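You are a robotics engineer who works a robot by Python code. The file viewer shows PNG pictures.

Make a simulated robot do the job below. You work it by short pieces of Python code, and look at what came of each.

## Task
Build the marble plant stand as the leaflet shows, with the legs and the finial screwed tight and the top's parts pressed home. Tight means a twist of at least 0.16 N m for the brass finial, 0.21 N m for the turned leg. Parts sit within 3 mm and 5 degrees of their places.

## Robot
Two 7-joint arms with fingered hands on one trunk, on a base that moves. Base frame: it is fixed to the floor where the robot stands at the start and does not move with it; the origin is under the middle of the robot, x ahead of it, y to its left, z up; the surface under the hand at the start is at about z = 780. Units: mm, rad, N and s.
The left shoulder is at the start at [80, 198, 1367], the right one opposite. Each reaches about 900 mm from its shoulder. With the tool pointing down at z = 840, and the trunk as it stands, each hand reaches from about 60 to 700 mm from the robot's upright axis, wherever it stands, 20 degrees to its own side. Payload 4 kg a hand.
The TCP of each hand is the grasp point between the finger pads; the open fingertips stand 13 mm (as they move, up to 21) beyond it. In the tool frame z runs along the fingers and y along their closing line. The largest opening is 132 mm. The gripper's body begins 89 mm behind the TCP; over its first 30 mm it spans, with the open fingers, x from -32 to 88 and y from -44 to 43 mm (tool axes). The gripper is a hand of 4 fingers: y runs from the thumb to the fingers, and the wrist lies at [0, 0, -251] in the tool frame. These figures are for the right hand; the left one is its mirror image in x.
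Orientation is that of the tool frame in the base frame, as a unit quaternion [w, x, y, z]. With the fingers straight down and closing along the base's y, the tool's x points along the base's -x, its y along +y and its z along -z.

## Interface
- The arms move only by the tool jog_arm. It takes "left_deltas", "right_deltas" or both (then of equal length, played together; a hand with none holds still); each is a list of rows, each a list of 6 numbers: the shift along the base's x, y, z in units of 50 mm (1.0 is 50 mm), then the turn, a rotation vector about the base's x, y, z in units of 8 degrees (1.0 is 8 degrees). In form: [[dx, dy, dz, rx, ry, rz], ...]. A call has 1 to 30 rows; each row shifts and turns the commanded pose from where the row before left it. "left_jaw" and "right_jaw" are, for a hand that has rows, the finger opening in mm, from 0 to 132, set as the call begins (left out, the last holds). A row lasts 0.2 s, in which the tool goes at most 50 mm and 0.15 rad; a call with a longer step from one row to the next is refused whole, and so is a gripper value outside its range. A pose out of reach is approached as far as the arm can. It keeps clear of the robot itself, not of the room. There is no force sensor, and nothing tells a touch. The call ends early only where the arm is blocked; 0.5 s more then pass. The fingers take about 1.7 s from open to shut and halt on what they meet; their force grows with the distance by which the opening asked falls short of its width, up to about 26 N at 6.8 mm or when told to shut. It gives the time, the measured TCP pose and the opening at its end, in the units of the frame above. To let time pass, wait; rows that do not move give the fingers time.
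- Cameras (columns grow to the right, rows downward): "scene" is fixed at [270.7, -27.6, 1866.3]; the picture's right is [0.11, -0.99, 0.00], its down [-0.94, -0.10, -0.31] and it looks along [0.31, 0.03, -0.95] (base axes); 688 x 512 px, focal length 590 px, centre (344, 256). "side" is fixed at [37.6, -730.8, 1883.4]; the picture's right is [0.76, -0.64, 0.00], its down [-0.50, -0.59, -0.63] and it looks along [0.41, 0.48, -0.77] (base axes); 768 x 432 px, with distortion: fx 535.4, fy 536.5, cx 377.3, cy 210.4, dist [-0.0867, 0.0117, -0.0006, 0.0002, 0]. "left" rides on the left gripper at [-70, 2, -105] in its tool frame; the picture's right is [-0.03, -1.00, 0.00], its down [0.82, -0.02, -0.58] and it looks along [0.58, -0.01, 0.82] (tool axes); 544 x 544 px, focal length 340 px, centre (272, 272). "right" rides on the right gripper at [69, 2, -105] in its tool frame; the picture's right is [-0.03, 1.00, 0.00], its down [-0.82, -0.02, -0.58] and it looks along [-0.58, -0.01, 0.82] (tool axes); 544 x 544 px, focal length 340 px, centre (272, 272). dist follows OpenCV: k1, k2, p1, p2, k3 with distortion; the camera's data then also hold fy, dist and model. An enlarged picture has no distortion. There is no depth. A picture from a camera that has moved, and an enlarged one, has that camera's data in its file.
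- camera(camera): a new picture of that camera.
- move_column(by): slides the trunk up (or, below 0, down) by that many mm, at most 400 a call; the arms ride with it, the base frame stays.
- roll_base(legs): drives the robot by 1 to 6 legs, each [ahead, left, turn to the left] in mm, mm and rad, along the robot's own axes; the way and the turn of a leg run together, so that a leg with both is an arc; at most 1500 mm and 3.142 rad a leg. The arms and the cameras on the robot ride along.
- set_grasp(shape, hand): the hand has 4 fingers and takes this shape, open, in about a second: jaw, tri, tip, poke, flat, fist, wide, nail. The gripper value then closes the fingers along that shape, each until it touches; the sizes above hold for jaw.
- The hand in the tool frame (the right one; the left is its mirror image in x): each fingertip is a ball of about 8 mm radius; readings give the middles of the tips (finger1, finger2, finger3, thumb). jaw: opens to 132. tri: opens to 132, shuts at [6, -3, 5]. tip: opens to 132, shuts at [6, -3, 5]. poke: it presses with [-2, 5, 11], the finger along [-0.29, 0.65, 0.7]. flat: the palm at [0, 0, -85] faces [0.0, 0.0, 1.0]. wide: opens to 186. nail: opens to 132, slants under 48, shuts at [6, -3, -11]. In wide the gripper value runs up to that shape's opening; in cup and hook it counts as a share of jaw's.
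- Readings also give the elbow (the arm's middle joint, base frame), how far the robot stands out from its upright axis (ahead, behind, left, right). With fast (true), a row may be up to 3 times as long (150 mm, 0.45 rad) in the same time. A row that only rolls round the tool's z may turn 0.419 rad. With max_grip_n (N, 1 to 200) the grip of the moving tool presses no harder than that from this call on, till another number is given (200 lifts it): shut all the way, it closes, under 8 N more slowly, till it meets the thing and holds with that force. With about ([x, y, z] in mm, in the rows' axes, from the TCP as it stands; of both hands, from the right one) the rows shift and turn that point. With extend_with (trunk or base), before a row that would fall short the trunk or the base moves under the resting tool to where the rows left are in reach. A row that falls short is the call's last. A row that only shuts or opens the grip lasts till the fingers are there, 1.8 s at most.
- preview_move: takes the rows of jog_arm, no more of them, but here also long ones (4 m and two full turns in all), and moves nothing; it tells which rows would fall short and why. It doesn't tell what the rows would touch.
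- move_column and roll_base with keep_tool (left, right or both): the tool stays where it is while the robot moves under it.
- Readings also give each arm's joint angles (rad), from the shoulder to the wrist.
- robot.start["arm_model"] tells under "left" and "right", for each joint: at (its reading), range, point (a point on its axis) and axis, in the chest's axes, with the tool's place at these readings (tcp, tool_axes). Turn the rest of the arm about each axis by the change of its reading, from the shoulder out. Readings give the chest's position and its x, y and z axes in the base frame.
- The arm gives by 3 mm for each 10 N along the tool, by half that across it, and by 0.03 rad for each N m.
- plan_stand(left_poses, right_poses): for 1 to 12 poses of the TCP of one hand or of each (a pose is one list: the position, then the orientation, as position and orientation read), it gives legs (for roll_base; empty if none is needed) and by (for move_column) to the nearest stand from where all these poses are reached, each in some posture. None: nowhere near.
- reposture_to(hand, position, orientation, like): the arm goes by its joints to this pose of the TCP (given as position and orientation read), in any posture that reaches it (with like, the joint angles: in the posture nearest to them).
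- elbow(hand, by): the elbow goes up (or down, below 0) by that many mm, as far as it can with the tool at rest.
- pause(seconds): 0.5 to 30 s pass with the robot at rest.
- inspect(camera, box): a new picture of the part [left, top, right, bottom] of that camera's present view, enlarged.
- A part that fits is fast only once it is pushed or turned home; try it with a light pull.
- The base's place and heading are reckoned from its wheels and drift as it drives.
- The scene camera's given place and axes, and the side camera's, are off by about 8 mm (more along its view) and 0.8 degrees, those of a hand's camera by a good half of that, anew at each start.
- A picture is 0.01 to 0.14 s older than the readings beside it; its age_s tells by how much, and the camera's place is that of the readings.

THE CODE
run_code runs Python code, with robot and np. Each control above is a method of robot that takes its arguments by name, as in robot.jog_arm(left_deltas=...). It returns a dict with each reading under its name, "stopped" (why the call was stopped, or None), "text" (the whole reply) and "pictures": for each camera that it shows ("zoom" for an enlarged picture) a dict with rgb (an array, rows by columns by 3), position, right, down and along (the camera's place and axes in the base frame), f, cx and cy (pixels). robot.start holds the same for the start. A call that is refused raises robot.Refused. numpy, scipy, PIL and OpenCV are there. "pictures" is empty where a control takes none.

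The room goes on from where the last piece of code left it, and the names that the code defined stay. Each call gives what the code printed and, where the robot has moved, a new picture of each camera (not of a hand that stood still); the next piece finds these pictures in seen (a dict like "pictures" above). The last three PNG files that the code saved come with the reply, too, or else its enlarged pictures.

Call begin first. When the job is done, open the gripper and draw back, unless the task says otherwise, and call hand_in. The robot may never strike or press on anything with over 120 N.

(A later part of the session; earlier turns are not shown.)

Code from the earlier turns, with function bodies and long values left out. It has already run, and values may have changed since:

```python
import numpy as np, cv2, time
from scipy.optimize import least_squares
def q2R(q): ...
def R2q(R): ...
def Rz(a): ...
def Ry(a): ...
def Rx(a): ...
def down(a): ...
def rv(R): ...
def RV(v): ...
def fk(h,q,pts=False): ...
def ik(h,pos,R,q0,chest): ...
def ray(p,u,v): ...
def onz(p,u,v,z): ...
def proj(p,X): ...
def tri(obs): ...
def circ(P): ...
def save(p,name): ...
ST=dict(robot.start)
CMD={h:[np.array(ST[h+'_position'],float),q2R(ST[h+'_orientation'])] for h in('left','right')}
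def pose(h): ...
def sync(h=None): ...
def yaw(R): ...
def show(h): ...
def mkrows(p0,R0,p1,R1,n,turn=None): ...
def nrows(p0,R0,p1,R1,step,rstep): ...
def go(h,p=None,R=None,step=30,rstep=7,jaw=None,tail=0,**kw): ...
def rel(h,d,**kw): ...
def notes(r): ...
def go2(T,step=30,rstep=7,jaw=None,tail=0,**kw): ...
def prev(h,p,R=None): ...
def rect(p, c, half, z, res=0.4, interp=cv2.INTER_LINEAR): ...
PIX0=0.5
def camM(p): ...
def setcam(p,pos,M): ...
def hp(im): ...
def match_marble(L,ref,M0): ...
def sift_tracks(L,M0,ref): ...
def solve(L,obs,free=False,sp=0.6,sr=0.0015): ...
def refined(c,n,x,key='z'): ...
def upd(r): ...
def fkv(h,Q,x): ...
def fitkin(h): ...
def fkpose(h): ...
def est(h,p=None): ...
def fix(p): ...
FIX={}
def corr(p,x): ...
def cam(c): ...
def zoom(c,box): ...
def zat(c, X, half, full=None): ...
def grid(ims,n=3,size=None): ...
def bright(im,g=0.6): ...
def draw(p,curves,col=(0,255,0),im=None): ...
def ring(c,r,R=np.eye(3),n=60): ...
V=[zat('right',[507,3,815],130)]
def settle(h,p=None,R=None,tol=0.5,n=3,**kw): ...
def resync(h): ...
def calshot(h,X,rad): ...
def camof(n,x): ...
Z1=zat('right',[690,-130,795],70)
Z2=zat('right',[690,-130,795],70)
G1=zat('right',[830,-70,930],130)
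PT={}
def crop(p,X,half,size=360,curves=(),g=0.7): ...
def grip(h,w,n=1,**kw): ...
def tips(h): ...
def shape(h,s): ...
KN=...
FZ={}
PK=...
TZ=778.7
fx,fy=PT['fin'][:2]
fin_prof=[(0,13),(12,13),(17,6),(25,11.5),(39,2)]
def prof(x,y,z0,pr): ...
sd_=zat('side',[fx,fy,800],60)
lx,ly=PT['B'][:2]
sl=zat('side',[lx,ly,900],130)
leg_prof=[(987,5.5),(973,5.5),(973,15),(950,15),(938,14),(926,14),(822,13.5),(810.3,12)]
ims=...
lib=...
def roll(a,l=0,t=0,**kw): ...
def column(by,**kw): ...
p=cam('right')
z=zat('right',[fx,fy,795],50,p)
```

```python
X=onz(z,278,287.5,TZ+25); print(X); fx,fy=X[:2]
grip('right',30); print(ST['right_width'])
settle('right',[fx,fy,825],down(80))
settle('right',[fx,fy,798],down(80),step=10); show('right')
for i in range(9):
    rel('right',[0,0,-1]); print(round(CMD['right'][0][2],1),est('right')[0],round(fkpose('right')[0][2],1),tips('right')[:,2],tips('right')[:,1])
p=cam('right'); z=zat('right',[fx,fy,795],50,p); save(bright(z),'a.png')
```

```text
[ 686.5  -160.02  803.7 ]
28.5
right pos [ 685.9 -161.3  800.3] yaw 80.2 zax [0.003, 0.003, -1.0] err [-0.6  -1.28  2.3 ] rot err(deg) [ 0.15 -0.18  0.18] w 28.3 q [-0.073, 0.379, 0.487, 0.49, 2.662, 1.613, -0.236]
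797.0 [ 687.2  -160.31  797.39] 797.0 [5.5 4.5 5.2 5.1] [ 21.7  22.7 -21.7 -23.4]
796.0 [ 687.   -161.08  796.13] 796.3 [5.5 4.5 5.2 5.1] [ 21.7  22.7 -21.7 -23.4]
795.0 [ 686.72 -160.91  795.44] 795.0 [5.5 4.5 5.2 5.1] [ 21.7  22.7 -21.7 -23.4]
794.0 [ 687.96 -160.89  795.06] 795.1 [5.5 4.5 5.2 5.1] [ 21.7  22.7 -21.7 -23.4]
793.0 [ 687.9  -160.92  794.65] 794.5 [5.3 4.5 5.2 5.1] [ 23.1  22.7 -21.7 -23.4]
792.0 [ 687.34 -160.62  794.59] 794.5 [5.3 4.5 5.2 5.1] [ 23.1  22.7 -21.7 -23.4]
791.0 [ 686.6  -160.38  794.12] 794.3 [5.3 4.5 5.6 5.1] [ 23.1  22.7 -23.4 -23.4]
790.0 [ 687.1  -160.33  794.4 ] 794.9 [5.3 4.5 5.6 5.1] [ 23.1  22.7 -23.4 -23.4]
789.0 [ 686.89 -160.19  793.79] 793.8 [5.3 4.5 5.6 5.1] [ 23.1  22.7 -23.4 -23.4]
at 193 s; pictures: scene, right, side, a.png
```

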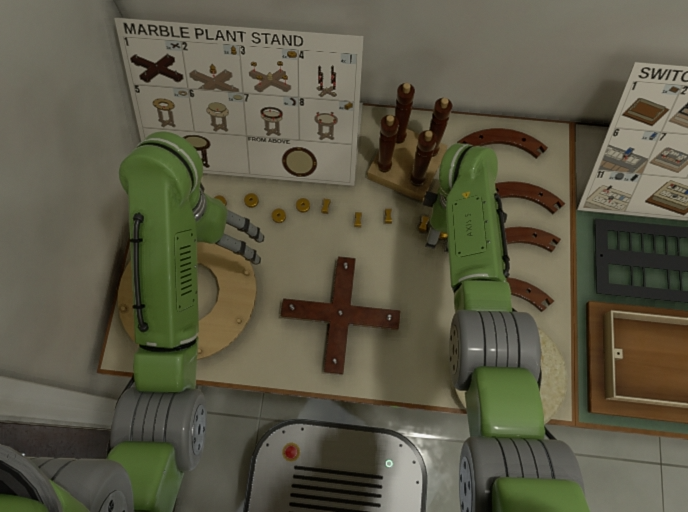

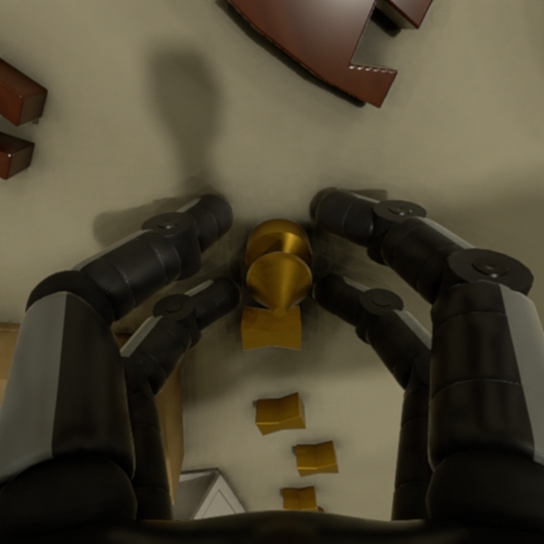

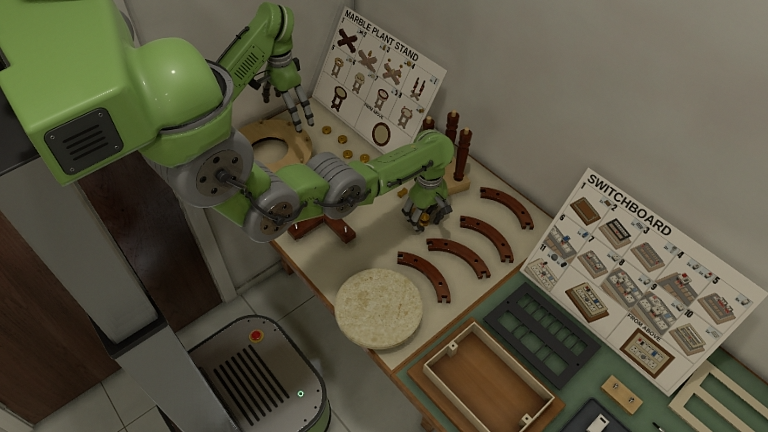

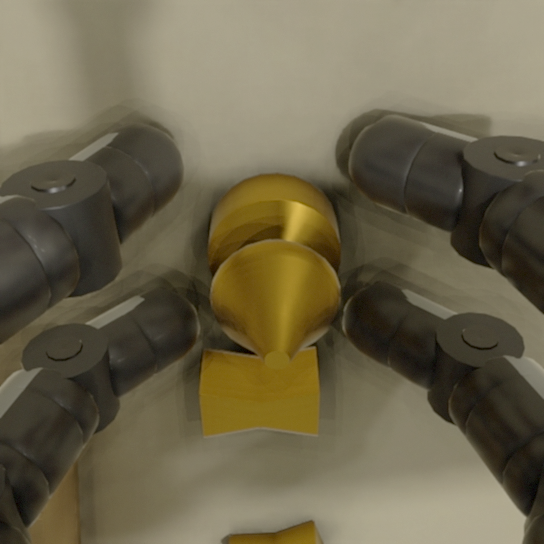

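```python
rel('right',[0,0,6.3]); print(est('right')[0])
lib=r'''
def ball(p,c,r):
    d=np.array(c)-p['position']; d/=np.linalg.norm(d); a=np.cross(d,[0.3,.5,.8]); a/=np.linalg.norm(a)
    return ring(c,r,np.c_[a,np.cross(d,a),d])
def tipballs(p,h=None):
    if h is None: P,R,T=p['P'],p['R'],p['tips']
    else: (P,R),T=est(h),tips(h)
    return [ball(p,P+R@t,8) for t in T]
'''
open('lib11.py','w').write(lib); exec(lib)
p=cam('right'); z=zat('right',[fx,fy,790],40,p)
sd_=zat('side',[fx,fy,800],60)
save(grid([draw(z,tipballs(z)+prof(fx,fy,TZ,[(0,13),(10,13),(25,11.5),(39,2)]),im=bright(z)),crop(sd_,[fx,fy,800],40,544,tipballs(sd_,'right'))]),'a.png')
```

```text
[ 687.09 -160.36  794.38]
at 193 s; pictures: scene, side, a.png
```

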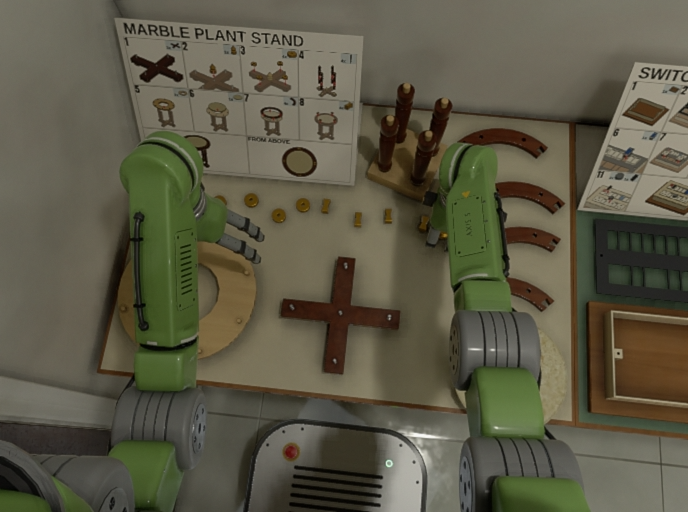

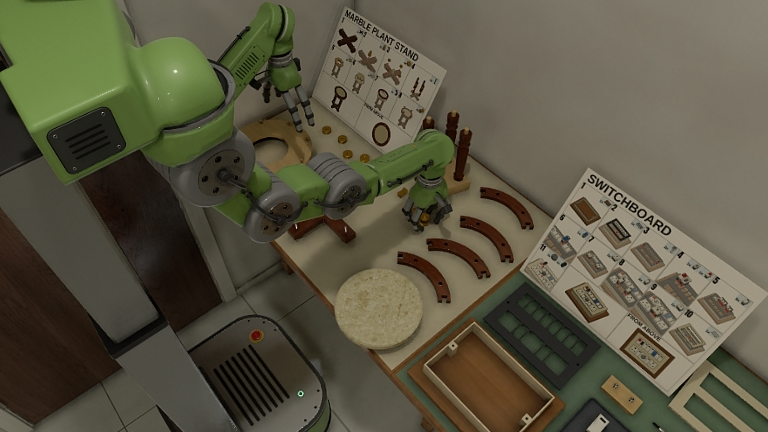

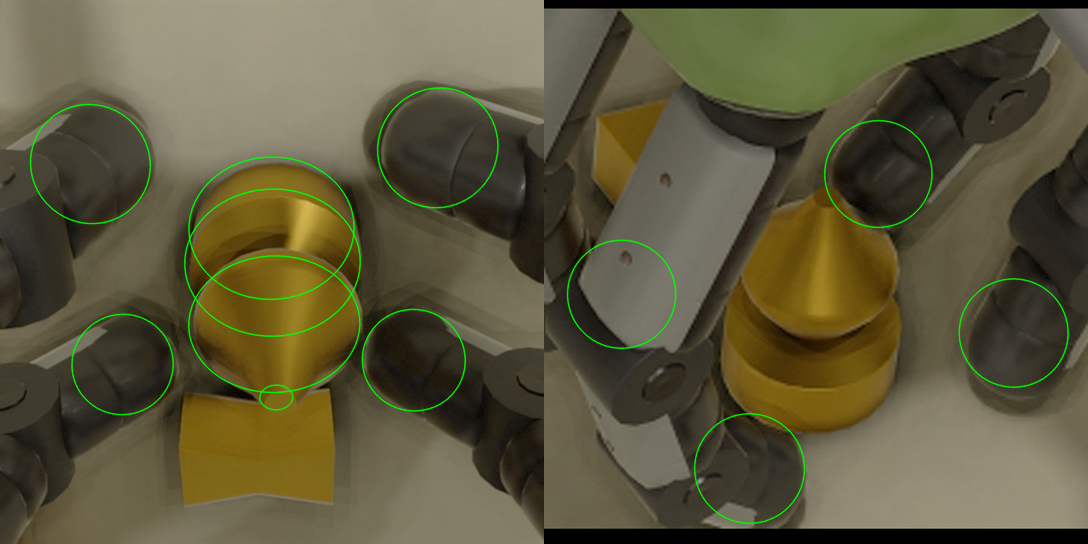

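```python
rel('right',[-0.5,0.5,0.3])
grip('right',0,n=2,max_grip_n=12); print(ST['right_width'],tips('right').tolist(),est('right')[0])
z1=zat('right',[fx,fy,790],40)
rel('right',[0,0,20],step=7); print(ST['right_width'],tips('right').tolist(),est('right')[0])
z2=zat('right',[fx,fy,810],40); sd_=zat('side',[fx,fy,810],60)
save(grid([bright(z1),bright(z2),crop(sd_,[fx,fy,810],45,544)]),'a.png')
```

```text
0.0 [[18.1, 5.1, 5.1], [-17.8, 5.0, 5.3], [-17.5, -5.2, 5.6], [18.6, -6.1, 5.1]] [ 685.26 -158.9   795.53]
0.0 [[18.1, 5.1, 5.1], [-17.8, 5.0, 5.3], [-17.5, -5.2, 5.6], [18.6, -6.1, 5.1]] [ 686.08 -158.94  817.03]
at 197 s; pictures: scene, right, side, a.png
```

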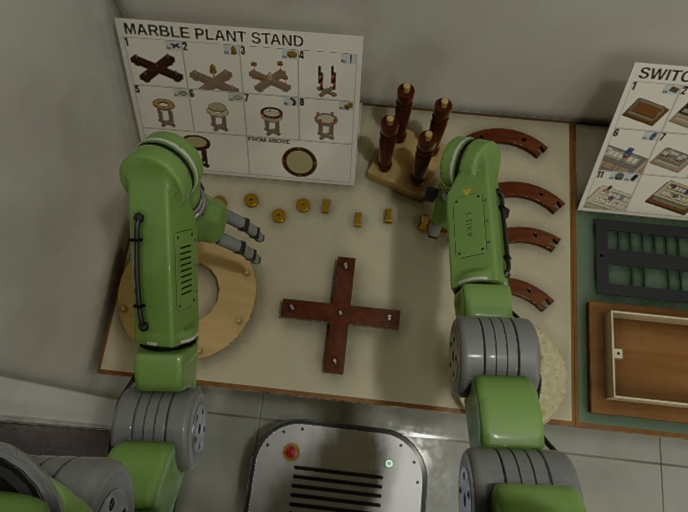

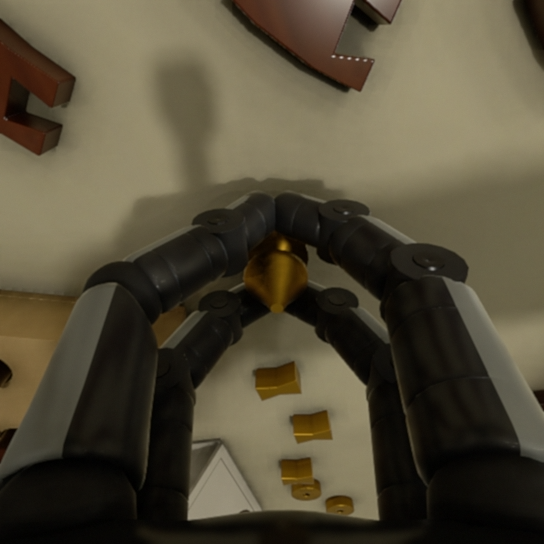

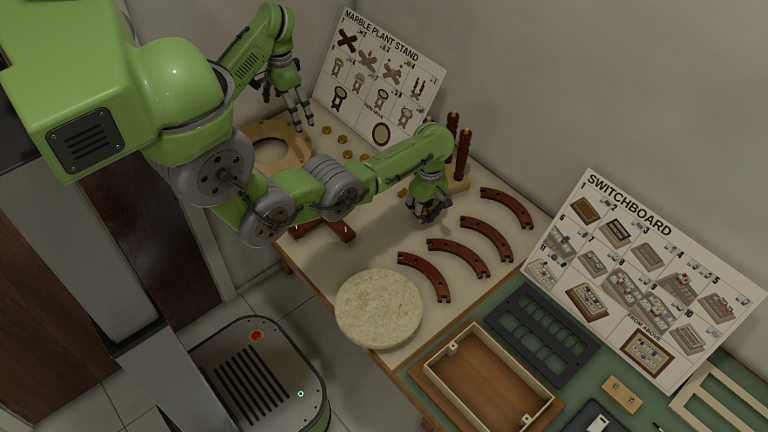

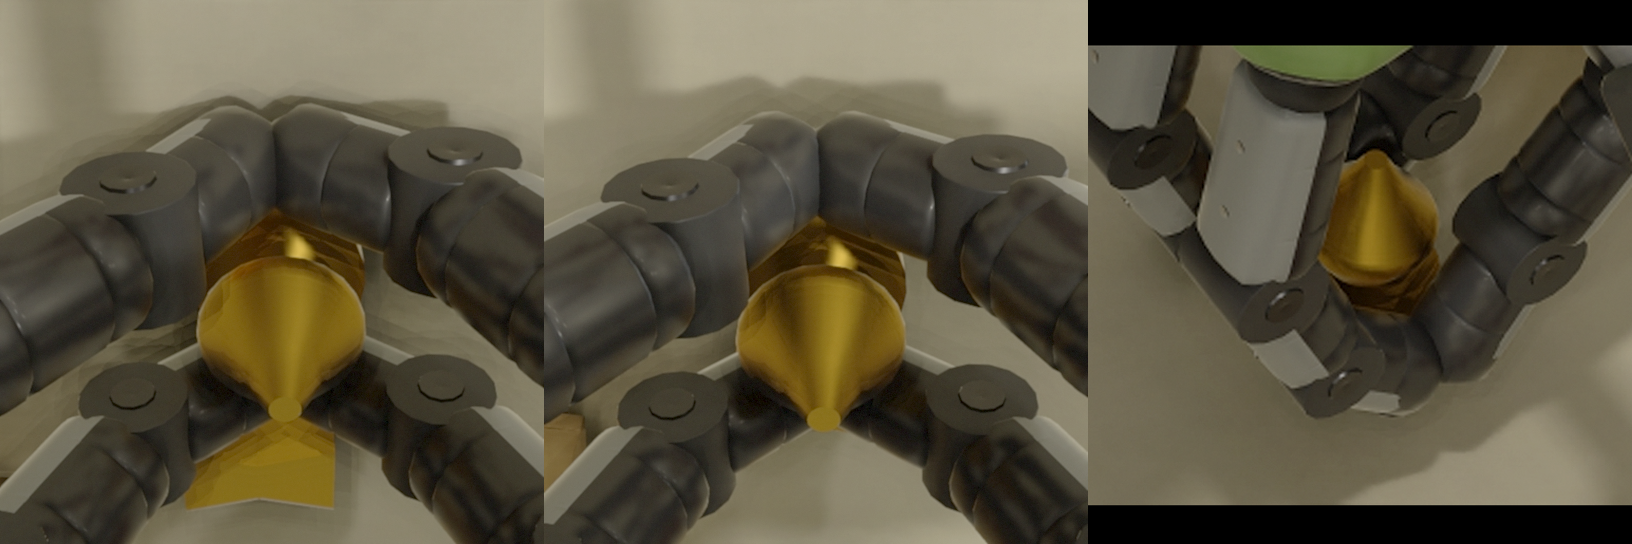

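```python
lib=r'''
from scipy.ndimage import map_coordinates, gaussian_filter1d
def feat(p,kind):
    im=cv2.GaussianBlur(p['rgb'].astype(np.float32),(0,0),0.8)+2; r,g,b=im[...,0],im[...,1],im[...,2]; s=r+g+b
    if kind=='red': return (r-g)/s
    if kind=='yel': return (g-b)/s
    if kind=='rb': return (r-b)/s
    if kind=='dark': return -np.log(s)
    if kind=='light': return np.log(s)
def edgefit(pics,model,x0,kind,ranges=(6,3,1.5),thr=0.03,prior=None,verbose=True):
    # model(x,p)-> points (N,3), outward dirs (N,3), tangents (N,3); feature is high inside
    x=np.array(x0,float); Fs=[feat(p,kind) for p in pics]
    for rg in ranges:
        D=[]
        for p,F in zip(pics,Fs):
            X,N,T=model(x,p,x); u=proj(p,X); t=proj(p,X+T*.1)-u; t/=np.linalg.norm(t,axis=1)[:,None]; n=np.c_[-t[:,1],t[:,0]]
            n*=np.sign(((proj(p,X+N*.1)-u)*n).sum(1))[:,None]
            sc=p['f']/((X-p['position'])@p['along']); s=np.linspace(-1,1,61)[None,:]*np.maximum(rg*sc,3)[:,None]
            U=u[:,None,:]+s[...,None]*n[:,None,:]-PIX0
            pr=sum(map_coordinates(F,[U[...,1]+k*t[:,None,1],U[...,0]+k*t[:,None,0]],order=1,cval=np.nan) for k in(-1.5,0,1.5))/3
            ds=(s[:,1]-s[:,0]); G=np.array([-gaussian_filter1d(a,max(1.,1.2/d),order=1)/d*3 for a,d in zip(pr,ds)])
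            G=np.nan_to_num(G,nan=-1); j=G.argmax(1); i=np.arange(len(j)); good=(G[i,j]>thr)&(j>0)&(j<60)&~np.isnan(pr).any(1)&(sc>0)
            jj=np.clip(j,1,59); den=G[i,jj-1]-2*G[i,jj]+G[i,jj+1]; dj=np.clip(.5*(G[i,jj-1]-G[i,jj+1])/np.where(np.abs(den)<1e-12,1,den),-1,1)
            D.append((p,good,u+(s[i,j]+dj*ds)[:,None]*n,n,sc))
        xr=x.copy()
        def f(x):
            r=[(((proj(p,model(x,p,xr)[0])-e)*n).sum(1)/sc)[g] for p,g,e,n,sc in D]
            if prior is not None: r.append((x-np.array(x0))/np.array(prior)*0.2)
            return np.concatenate(r)
        s_=least_squares(f,x,loss='cauchy',f_scale=max(.2,rg/6)); x=s_.x
    r=s_.fun
    if verbose: print('fit',x,'n',[int(d[1].sum()) for d in D],'of',len(D[0][1]),'med %.2f'%np.median(np.abs(r)),'inl %.2f'%np.mean(np.abs(r)<.5))
    edgefit.last=[(d[0],d[2][d[1]]) for d in D]
    return x
def dots(k=0,im=None):
    p,U=edgefit.last[k]; im=bright(p) if im is None else im
    for u,v in U: cv2.circle(im,(int(u),int(v)),1,(255,0,255),-1)
    return im
CW=16.75; CL=106.; CZ=811.; CT=22.
def cross_model(x,p,xr):
    X=[];N=[];T=[]
    for k in range(4):
        R=Rz(x[2]+90*k); Rr=Rz(xr[2]+90*k)
        for a,b,n,m in(([22,CW],[100,CW],[0,1,0],16),([22,-CW],[100,-CW],[0,-1,0],16),([CL,-12],[CL,12],[1,0,0],6)):
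            P=np.c_[np.linspace(a,b,m),np.zeros(m)]; vis=(p['position']-(P[m//2]@Rr.T+[xr[0],xr[1],CZ]))@(Rr@n)>0
            if vis: continue
            X.append(P@R.T+[x[0],x[1],CZ-0.5]); N.append(np.tile(R@n,(m,1))); T.append(np.tile(R@np.array([-n[1],n[0],0]),(m,1)))
    return np.vstack(X),np.vstack(N),np.vstack(T)
def studs(x): return {k:np.r_[x[:2],0]+Rz(x[2]+a)@[87.1,0,0] for k,a in(('x+',0),('y+',90),('x-',180),('y-',270))}
def cross_curves(x):
    o=[]
    for k in range(4): o+=[Rz(x[2]+90*k)@np.array(a)+[x[0],x[1],CZ] for a in([CW,-CW,0],[CL,-CW,0],[CL,CW,0],[CW,CW,0])]
    return [np.array(o)]+[ring(s+[0,0,827.6],2.6) for s in studs(x).values()]+[ring([x[0],x[1],819.6],2.6)]
'''
open('lib12.py','w').write(lib); exec(lib)
print('old views:'); xc=edgefit(V[1:],cross_model,[500.7,17.8,0],'red')
rel('right',[0,0,60]); go('right',[560,-140,900],down(120))
RL=Rx(-27)@down(90)
go('left',[520,150,940],down(120),jaw=70); print(prev('left',[500,120,880],RL)); settle('left',[500,120,880],RL); show('left')
p=cam('left'); z=zat('left',[500,18,811],130,p)
xc=edgefit([z],cross_model,xc,'red'); save(draw(z,cross_curves(xc),im=dots()),'a.png')
```

```text
old views:
fit [499.94  17.89   0.09] n [71, 75, 78] of 82 med 0.22 inl 0.72
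/6 every row is in reach
left pos [500.2 119.1 880.4] yaw 89.8 zax [-0.001, -0.451, -0.892] err [ 0.2 -0.9  0.4] rot err(deg) [ 0.18 -0.04 -0.16] w 70.0 q [0.113, -0.393, 0.653, 1.529, 2.789, 2.288, -0.836]
fit [500.13  16.39   0.29] n [100] of 114 med 0.55 inl 0.47
at 205 s; pictures: scene, right, left, side, a.png
```

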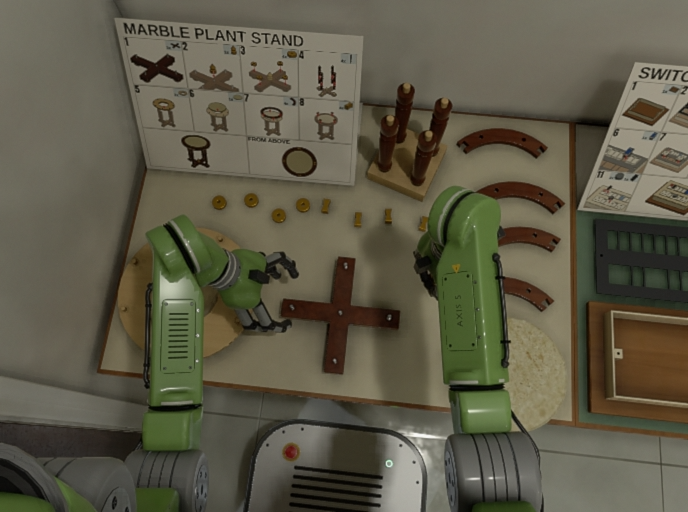

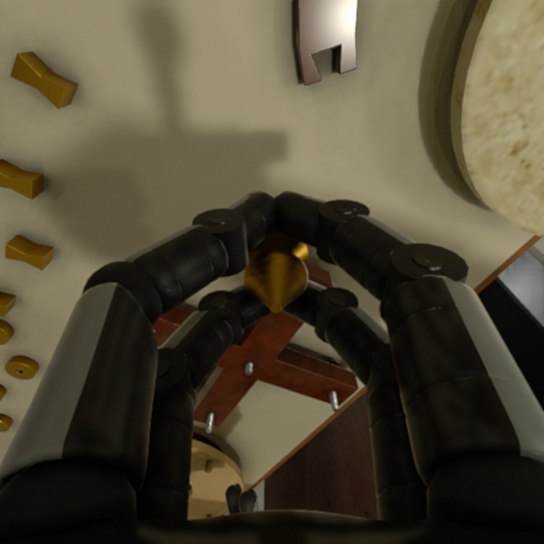

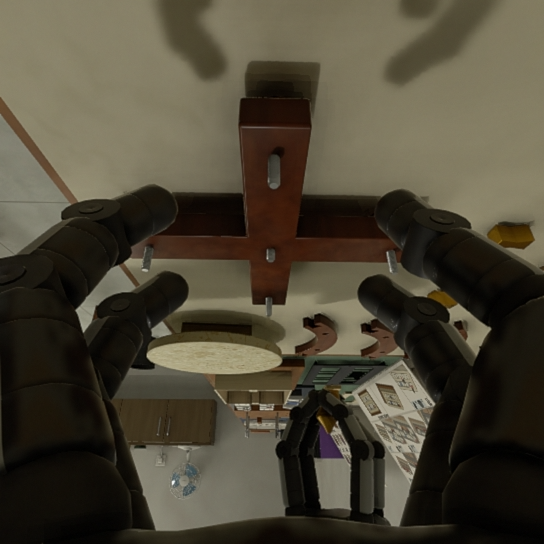

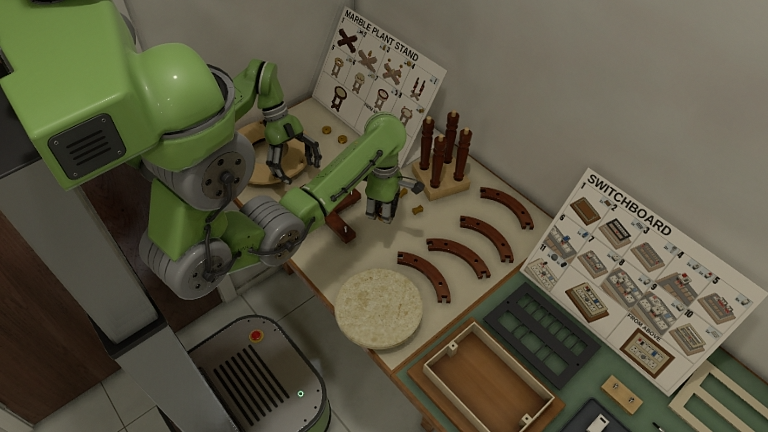

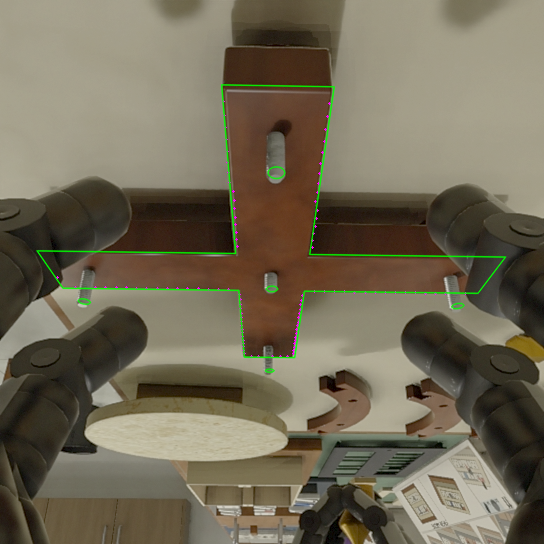

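```python
def cm2(x,p,xr):
    global CW,CL,CZ
    CW,CL,CZ=x[3:6]; return cross_model(x,p,xr)
xx=edgefit(V,cm2,[500.5,17.8,0,16.5,105.5,811],'red',thr=.02); CW,CL,CZ=xx[3:6]
xc=edgefit([z],cross_model,xc,'red')
settle('left',[xc[0],xc[1]+82,840],RL,jaw=56); settle('left',[xc[0],xc[1]+82,805.5],RL,step=10)
grip('left',0,n=2,max_grip_n=200); show('left'); print(tips('left'))
p=cam('left'); z=zat('left',[500,18,811],60,p)
go('right',[xc[0],xc[1]-60,870],down(165)); 
print(prev('right',[xc[0],xc[1],850],down(165)))
go('right',[xc[0],xc[1],850],down(165)); show('right')
print(robot.preview_move(right_deltas=[[0,0,-.4,0,0,0]]+[[0,0,0,0,0,-12/8]]*26)['text'])
z=zat('left',[500,18,825],50); save(draw(z,cross_curves(xc),im=bright(z)),'a.png')
```

```text
fit [501.24  17.75  -0.12  16.17 105.77 811.73] n [78, 72, 76, 78] of 88 med 0.22 inl 0.73
fit [499.72  16.84   0.14] n [98] of 114 med 0.38 inl 0.68
['left hand out of reach, approached as far as the arm can: row 4 (row 4: joint 5 at its end (1 is at the shoulder); short by 10.0 mm and 0.0 rad)']
left pos [498.1  99.9 816.3] yaw 90.0 zax [-0.004, -0.452, -0.892] err [-0.6  1.1 -0.1] rot err(deg) [ 0.1  -0.06  0.1 ] w 29.9 q [0.051, -0.314, 0.478, 1.571, 2.861, 2.169, -0.728]
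[[-18.3  26.3   5.1]
 [ 18.3  17.4   5.9]
 [ 17.7 -18.1   6.1]
 [-18.  -24.7   5.3]]
/2 every row is in reach
right pos [498.9  16.6 850.4] yaw 165.1 zax [-0.003, 0.006, -1.0] err [-0.82 -0.24  0.4 ] rot err(deg) [0.37 0.18 0.07] w 0.0 q [-0.593, -0.475, 1.354, 0.761, 2.482, 2.007, -1.382]
right hand would fall short: row 24, 25, 26, 27 (row 24: joint 7 at its end (1 is at the shoulder); short by 1.0 mm and 0.122 rad; another posture of the arm reaches the last pose; with extend_with the robot looks for a place from which the rows are in reach)
right fingertips at the last pose, as now bent (base frame): [[518.0, 22.0, 826.0], [488.0, 2.0, 826.0], [482.0, 11.0, 826.0], [513.0, 31.0, 826.0]]
at 214 s; pictures: scene, right, left, side, a.png
```

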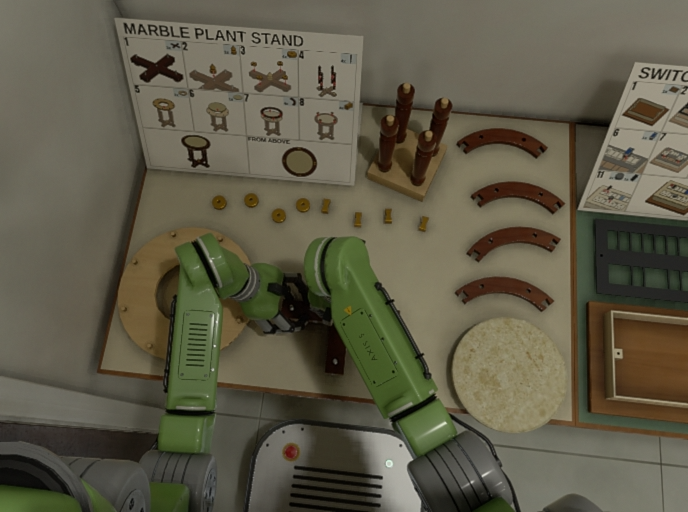

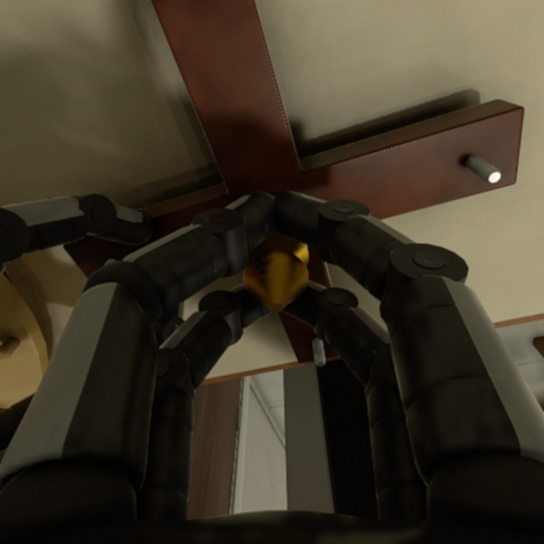

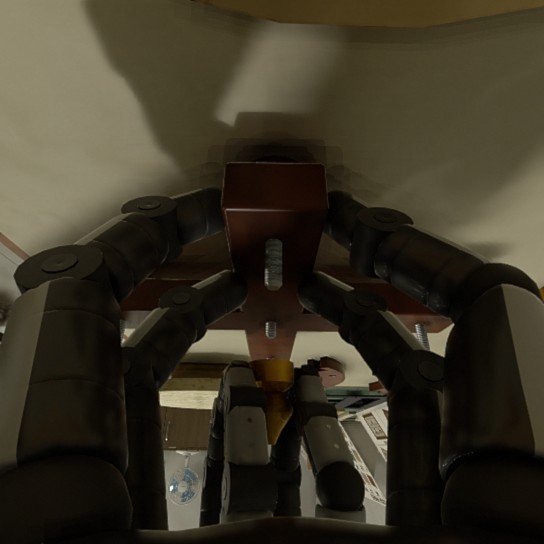

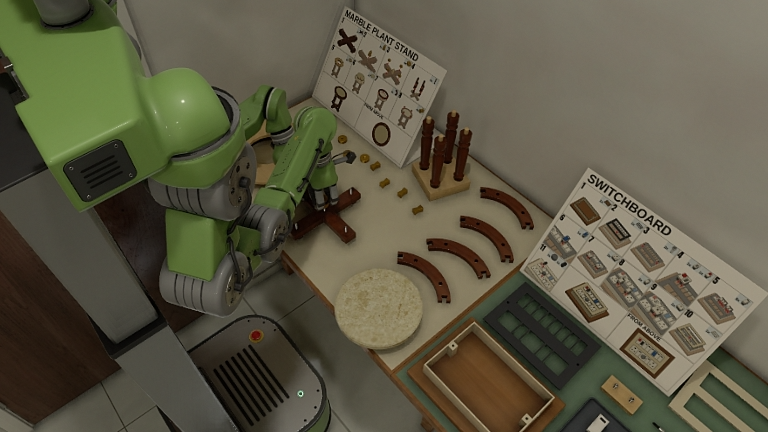

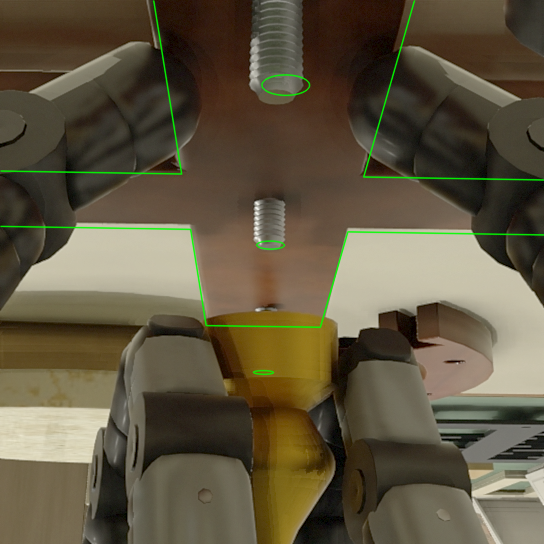

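```python
lib=r'''
class MoveFail(Exception): pass
_go2=go2
def go2(*a,**k):
    if not _go2(*a,**k):
        for h in a[0]: resync(h)
        raise MoveFail()
    return True
'''
open('lib13.py','w').write(lib); exec(lib)
pr=cam('right'); xc=edgefit([pr],cross_model,xc,'red'); i0=draw(pr,cross_curves(xc),im=dots())
def finview():
    P,R=est('right'); z=zat('left',P+[0,0,-10],35); b=P+R@[0,0,16]
    return draw(z,[ring(b+[0,0,h],r) for h,r in [(0,13),(10,13),(25,11.5),(39,2)]]+[ring([xc[0],xc[1],819.6],2.6)],im=bright(z))
settle('right',[xc[0],xc[1],845],down(180)); i1=finview(); show('right')
settle('right',[xc[0],xc[1],845],down(90)); i2=finview(); show('right')
zr=zat('right',est('right')[0],30); P,R=zr['P'],zr['R']; b=P+R@[0,0,16]
i3=draw(zr,[ring(b+[0,0,h],r) for h,r in [(0,13),(10,13),(25,11.5),(39,2)]],im=bright(zr))
save(grid([i0,i1,i2,i3],2),'a.png')
```

```text
fit [499.27  16.41   0.74] n [41] of 88 med 0.13 inl 0.80
right pos [498.5  17.5 846. ] yaw 179.8 zax [0.002, 0.006, -1.0] err [-0.77  1.09  1.  ] rot err(deg) [ 0.34 -0.11 -0.23] w 0.0 q [-0.595, -0.473, 1.36, 0.733, 2.496, 1.972, -1.62]
right pos [497.6  16.1 843.2] yaw 90.5 zax [-0.003, -0.0, -1.0] err [-1.67 -0.31 -1.8 ] rot err(deg) [0.   0.16 0.49] w 0.0 q [-0.593, -0.403, 1.152, 0.951, 2.424, 2.1, -0.133]
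at 221 s; pictures: scene, right, side, a.png
```

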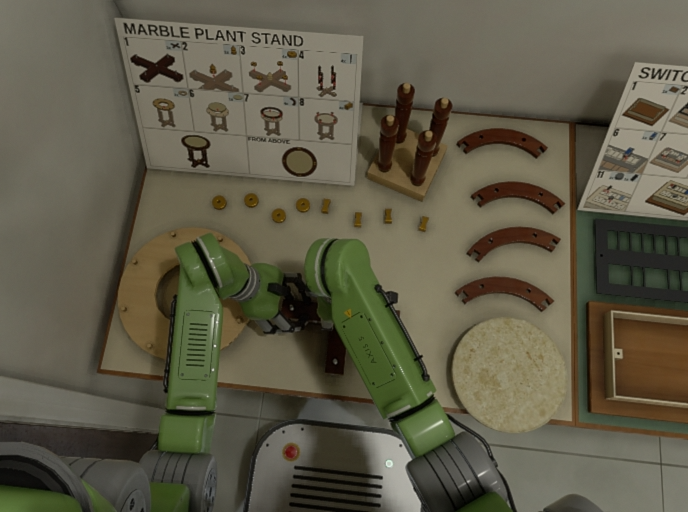

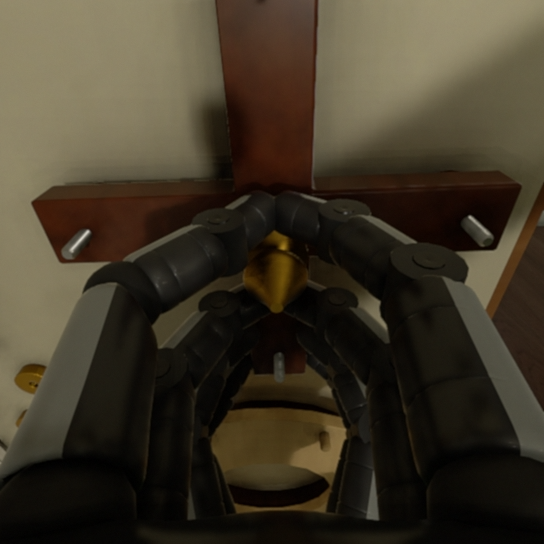

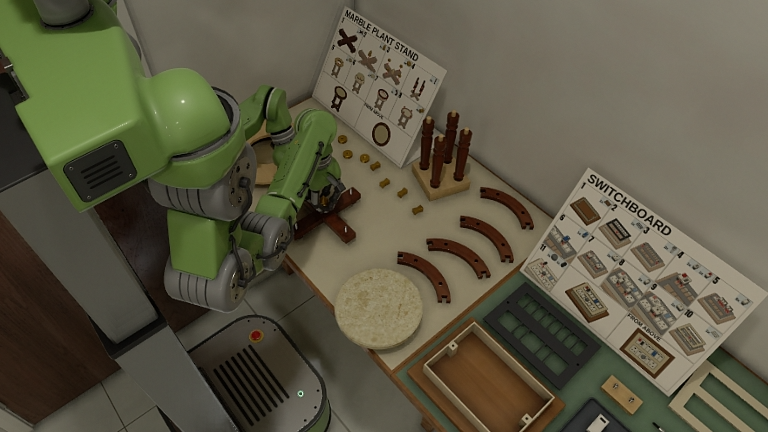

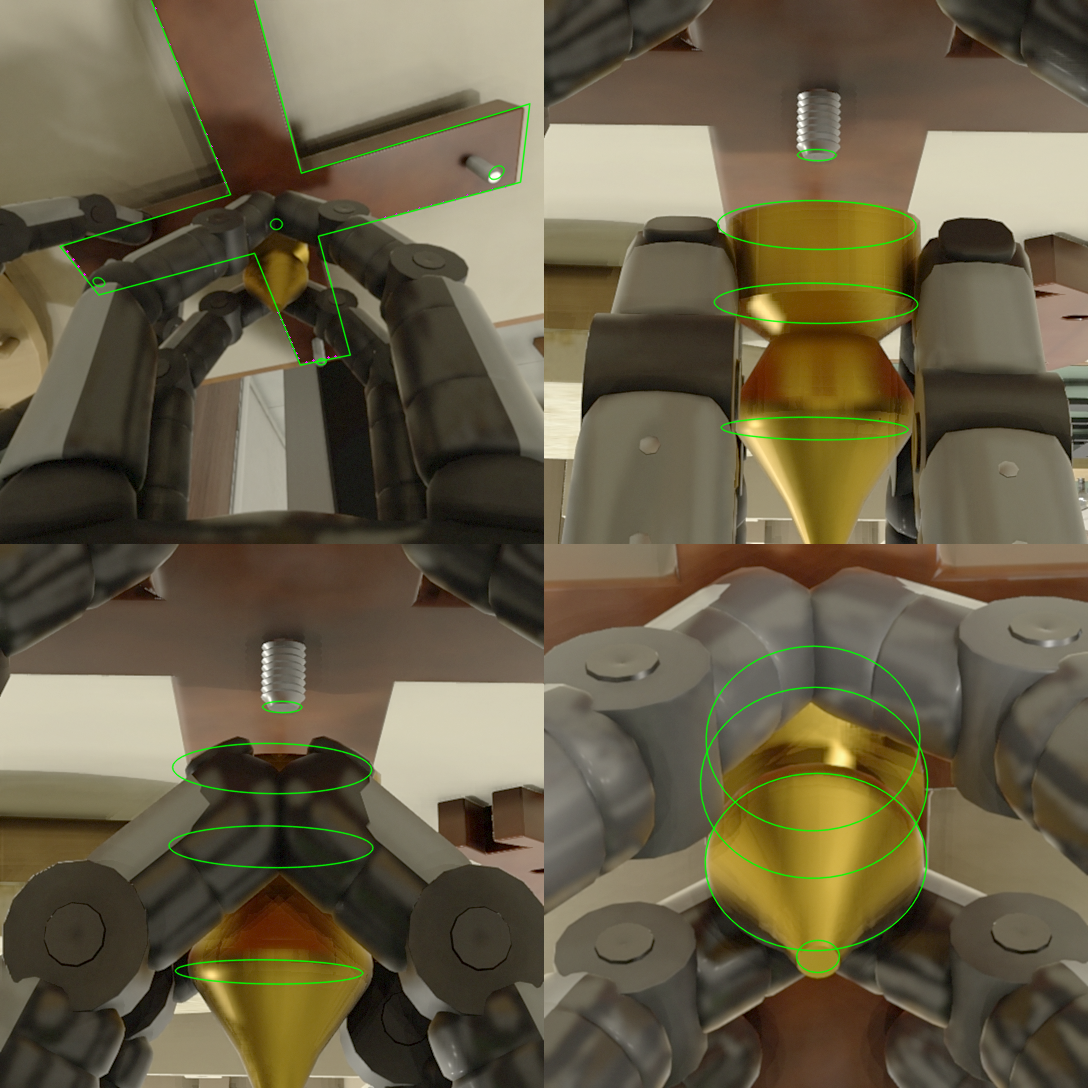

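```python
C=np.array(xc[:2])+[0.3,0.3]
go('right',[*C,845],down(180)); go('right',[*C,845],down(235))
def avgpose(h): 
    return est(h,robot.camera(camera=h)['pictures'][h])
def settle(h,p=None,R=None,tol=0.6,n=3,gain=0.8,**kw):
    p=CMD[h][0].copy() if p is None else np.array(p,float); R=CMD[h][1].copy() if R is None else R
    go(h,p,R,**kw)
    for i in range(n):
        P,Rm=avgpose(h); e=np.linalg.norm(P-p); w=rv(R@Rm.T); er=np.degrees(np.linalg.norm(w))
        if e<tol and er<0.3: break
        if e>8 or er>3: print('settle: big error',P-p,er); raise MoveFail()
        CMD[h]=[p+gain*(P-p),RV(-gain*w)@R]; go(h,p,R)
    return True
settle('right',[*C,838],down(235),step=5); show('right')
ims=[finview()]
for i in range(8):
    rel('right',[0,0,-1]); print(round(CMD['right'][0][2],1),avgpose('right')[0])
    if i in(3,7): ims.append(finview())
save(grid(ims),'a.png')
```

```text
right pos [500.2  17.  837.6] yaw -124.9 zax [0.001, 0.003, -1.0] err [ 0.63  0.29 -0.4 ] rot err(deg) [ 0.15 -0.05  0.13] w 0.0 q [-0.593, -0.471, 1.374, 0.672, 2.525, 1.911, -2.555]
837.0 [498.47  17.12 837.42]
836.0 [499.07  17.42 835.98]
835.0 [499.43  16.82 834.99]
834.0 [498.8   17.26 833.71]
833.0 [498.79  17.46 833.42]
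832.0 [498.63  17.71 831.38]
831.0 [498.68  17.68 831.38]
830.0 [499.02  17.73 830.22]
at 232 s; pictures: scene, right, side, a.png
```

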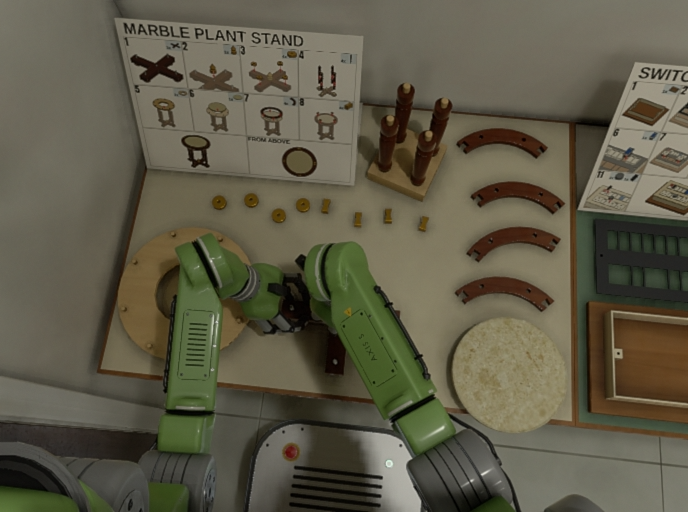

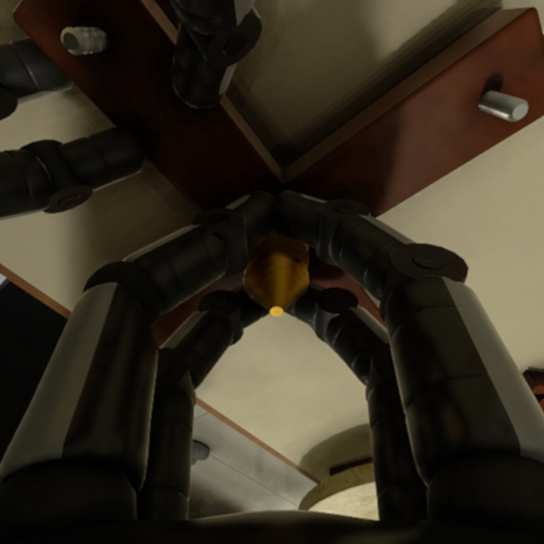

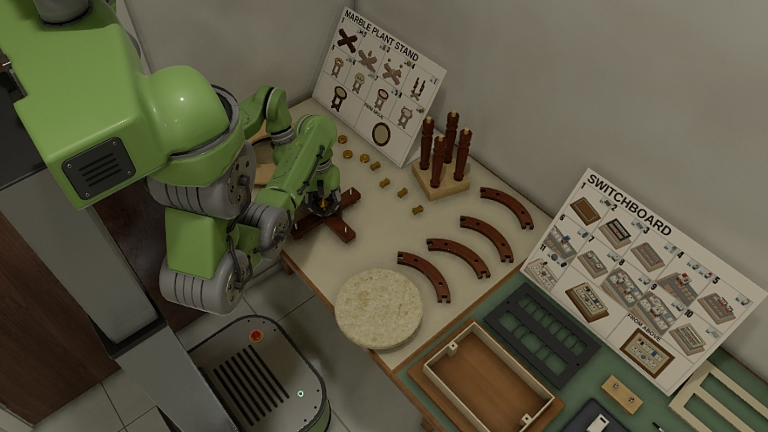

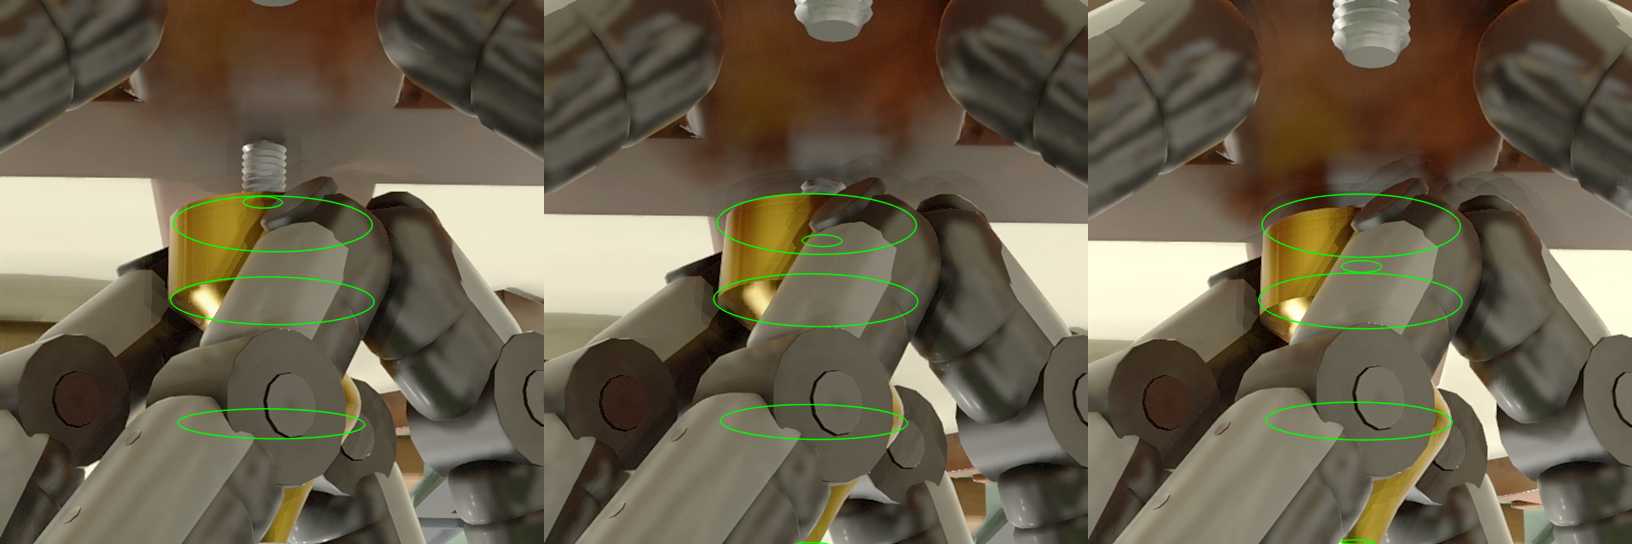

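```python
lib=r'''
def spin(h,deg,dz=0,step=12,jaw=None,**kw):
    n=int(np.ceil(abs(deg)/step)); rows=[[0.,0.,dz/n/50,0.,0.,deg/n/8]]*n
    for i in range(0,n,30):
        a={h+'_deltas':rows[i:i+30]}
        if jaw is not None: a[h+'_jaw']=float(jaw)
        r=upd(robot.jog_arm(**a,**kw)); nt=notes(r)
        if nt: print(nt)
        if r.get('stopped') or 'out of reach' in r['text']: resync(h); raise MoveFail()
    CMD[h]=[CMD[h][0]+[0,0,dz],Rz(deg)@CMD[h][1]]
'''
open('lib14.py','w').write(lib); exec(lib)
def fv(zb=811.7):
    z=zat('left',[*C,826],30); return draw(z,[ring([*C,zb+h],r) for h,r in [(0,13),(10,13)]],im=bright(z))
spin('right',-55); ims=[fv()]; show('right')
spin('right',-180,-0.7); ims.append(fv()); show('right')
spin('right',-90,-0.3); ims.append(fv()); show('right')
save(grid(ims),'a.png')
```

```text
right pos [498.5  15.6 829.6] yaw 179.9 zax [-0.008, 0.0, -1.0] err [-1.07 -1.11 -0.4 ] rot err(deg) [ 0.    0.46 -0.11] w 0.0 q [-0.592, -0.429, 1.237, 0.796, 2.503, 1.962, -1.618]
right pos [498.   16.9 829.6] yaw -0.2 zax [-0.002, 0.002, -1.0] err [-1.57  0.19  0.3 ] rot err(deg) [ 0.11  0.11 -0.23] w 0.0 q [-0.595, -0.283, 0.866, 1.148, 2.398, 2.147, 1.424]
right pos [498.3  16.2 828.2] yaw -90.0 zax [-0.006, 0.0, -1.0] err [-1.27 -0.51 -0.8 ] rot err(deg) [0.   0.32 0.  ] w 0.0 q [-0.593, -0.202, 0.695, 1.285, 2.353, 2.227, 2.941]
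at 239 s; pictures: scene, right, side, a.png
```

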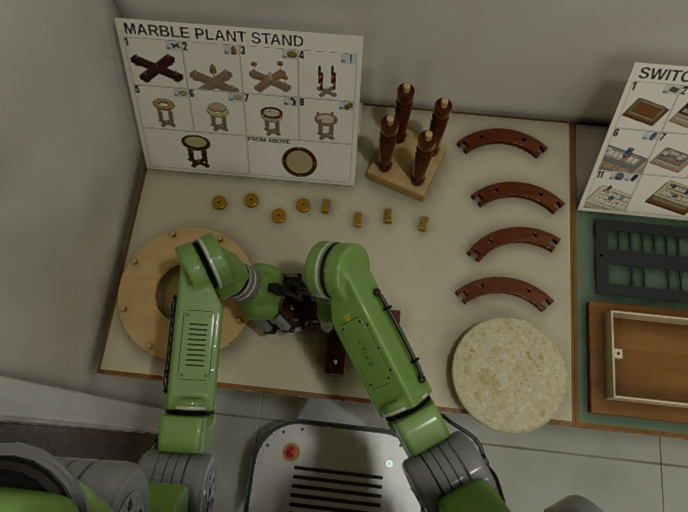

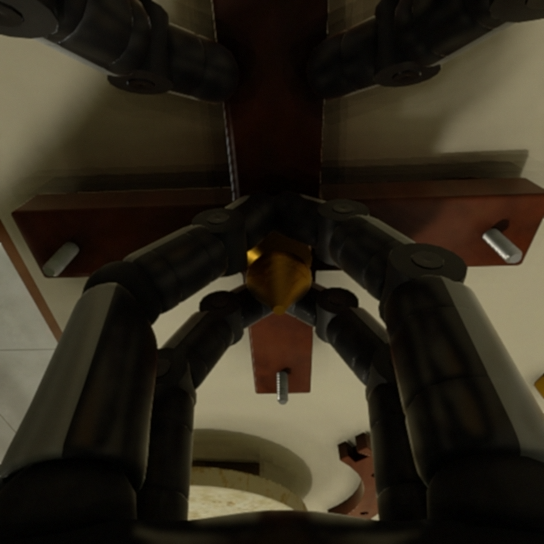

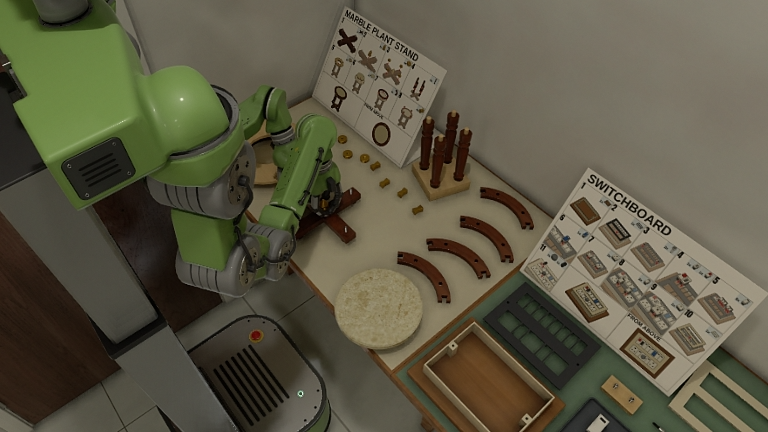

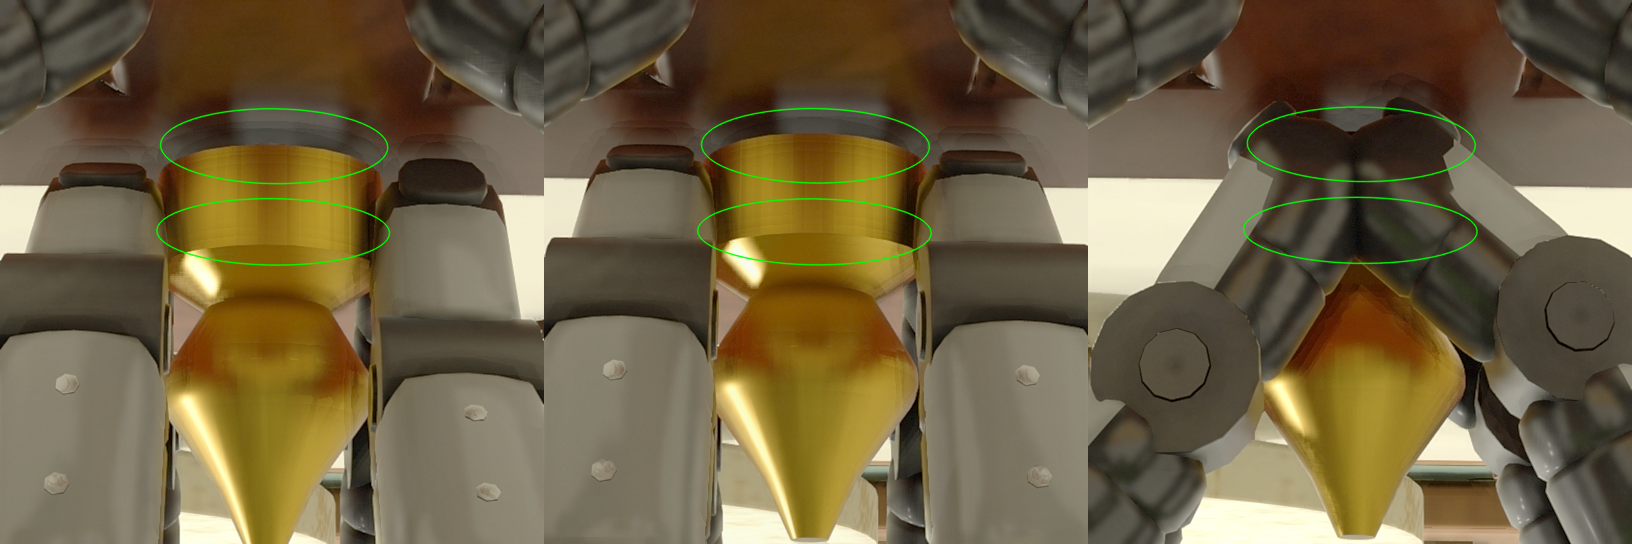

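```python
grip('right',24,n=1); print(ST['right_width'])
spin('right',325,step=20); ims=[fv()]
settle('right',[*C,829],down(235)); grip('right',0,n=2,max_grip_n=200); print(tips('right').tolist())
spin('right',-55); ims.append(fv())
spin('right',-180,-0.5); ims.append(fv()); show('right')
spin('right',-88,-0.3); grip('right',24); spin('right',88,step=20); ims.append(fv()); show('right')
save(grid(ims,4,400),'a.png')
```

```text
23.4
[[18.0, 6.1, 3.2], [-18.4, 4.6, 5.0], [-18.0, -4.6, 3.3], [18.6, -4.2, 4.2]]
right pos [500.   17.3 828. ] yaw 0.1 zax [-0.004, -0.002, -1.0] err [ 0.43  0.59 -0.5 ] rot err(deg) [-0.11  0.23  0.11] w 0.0 q [-0.593, -0.241, 0.78, 1.183, 2.405, 2.138, 1.422]
right pos [500.   16.4 827.9] yaw 0.1 zax [-0.004, -0.006, -1.0] err [ 0.43 -0.31 -0.3 ] rot err(deg) [-0.34  0.23  0.11] w 23.7 q [-0.597, -0.22, 0.745, 1.192, 2.4, 2.136, 1.424]
at 257 s; pictures: scene, right, side, a.png
```

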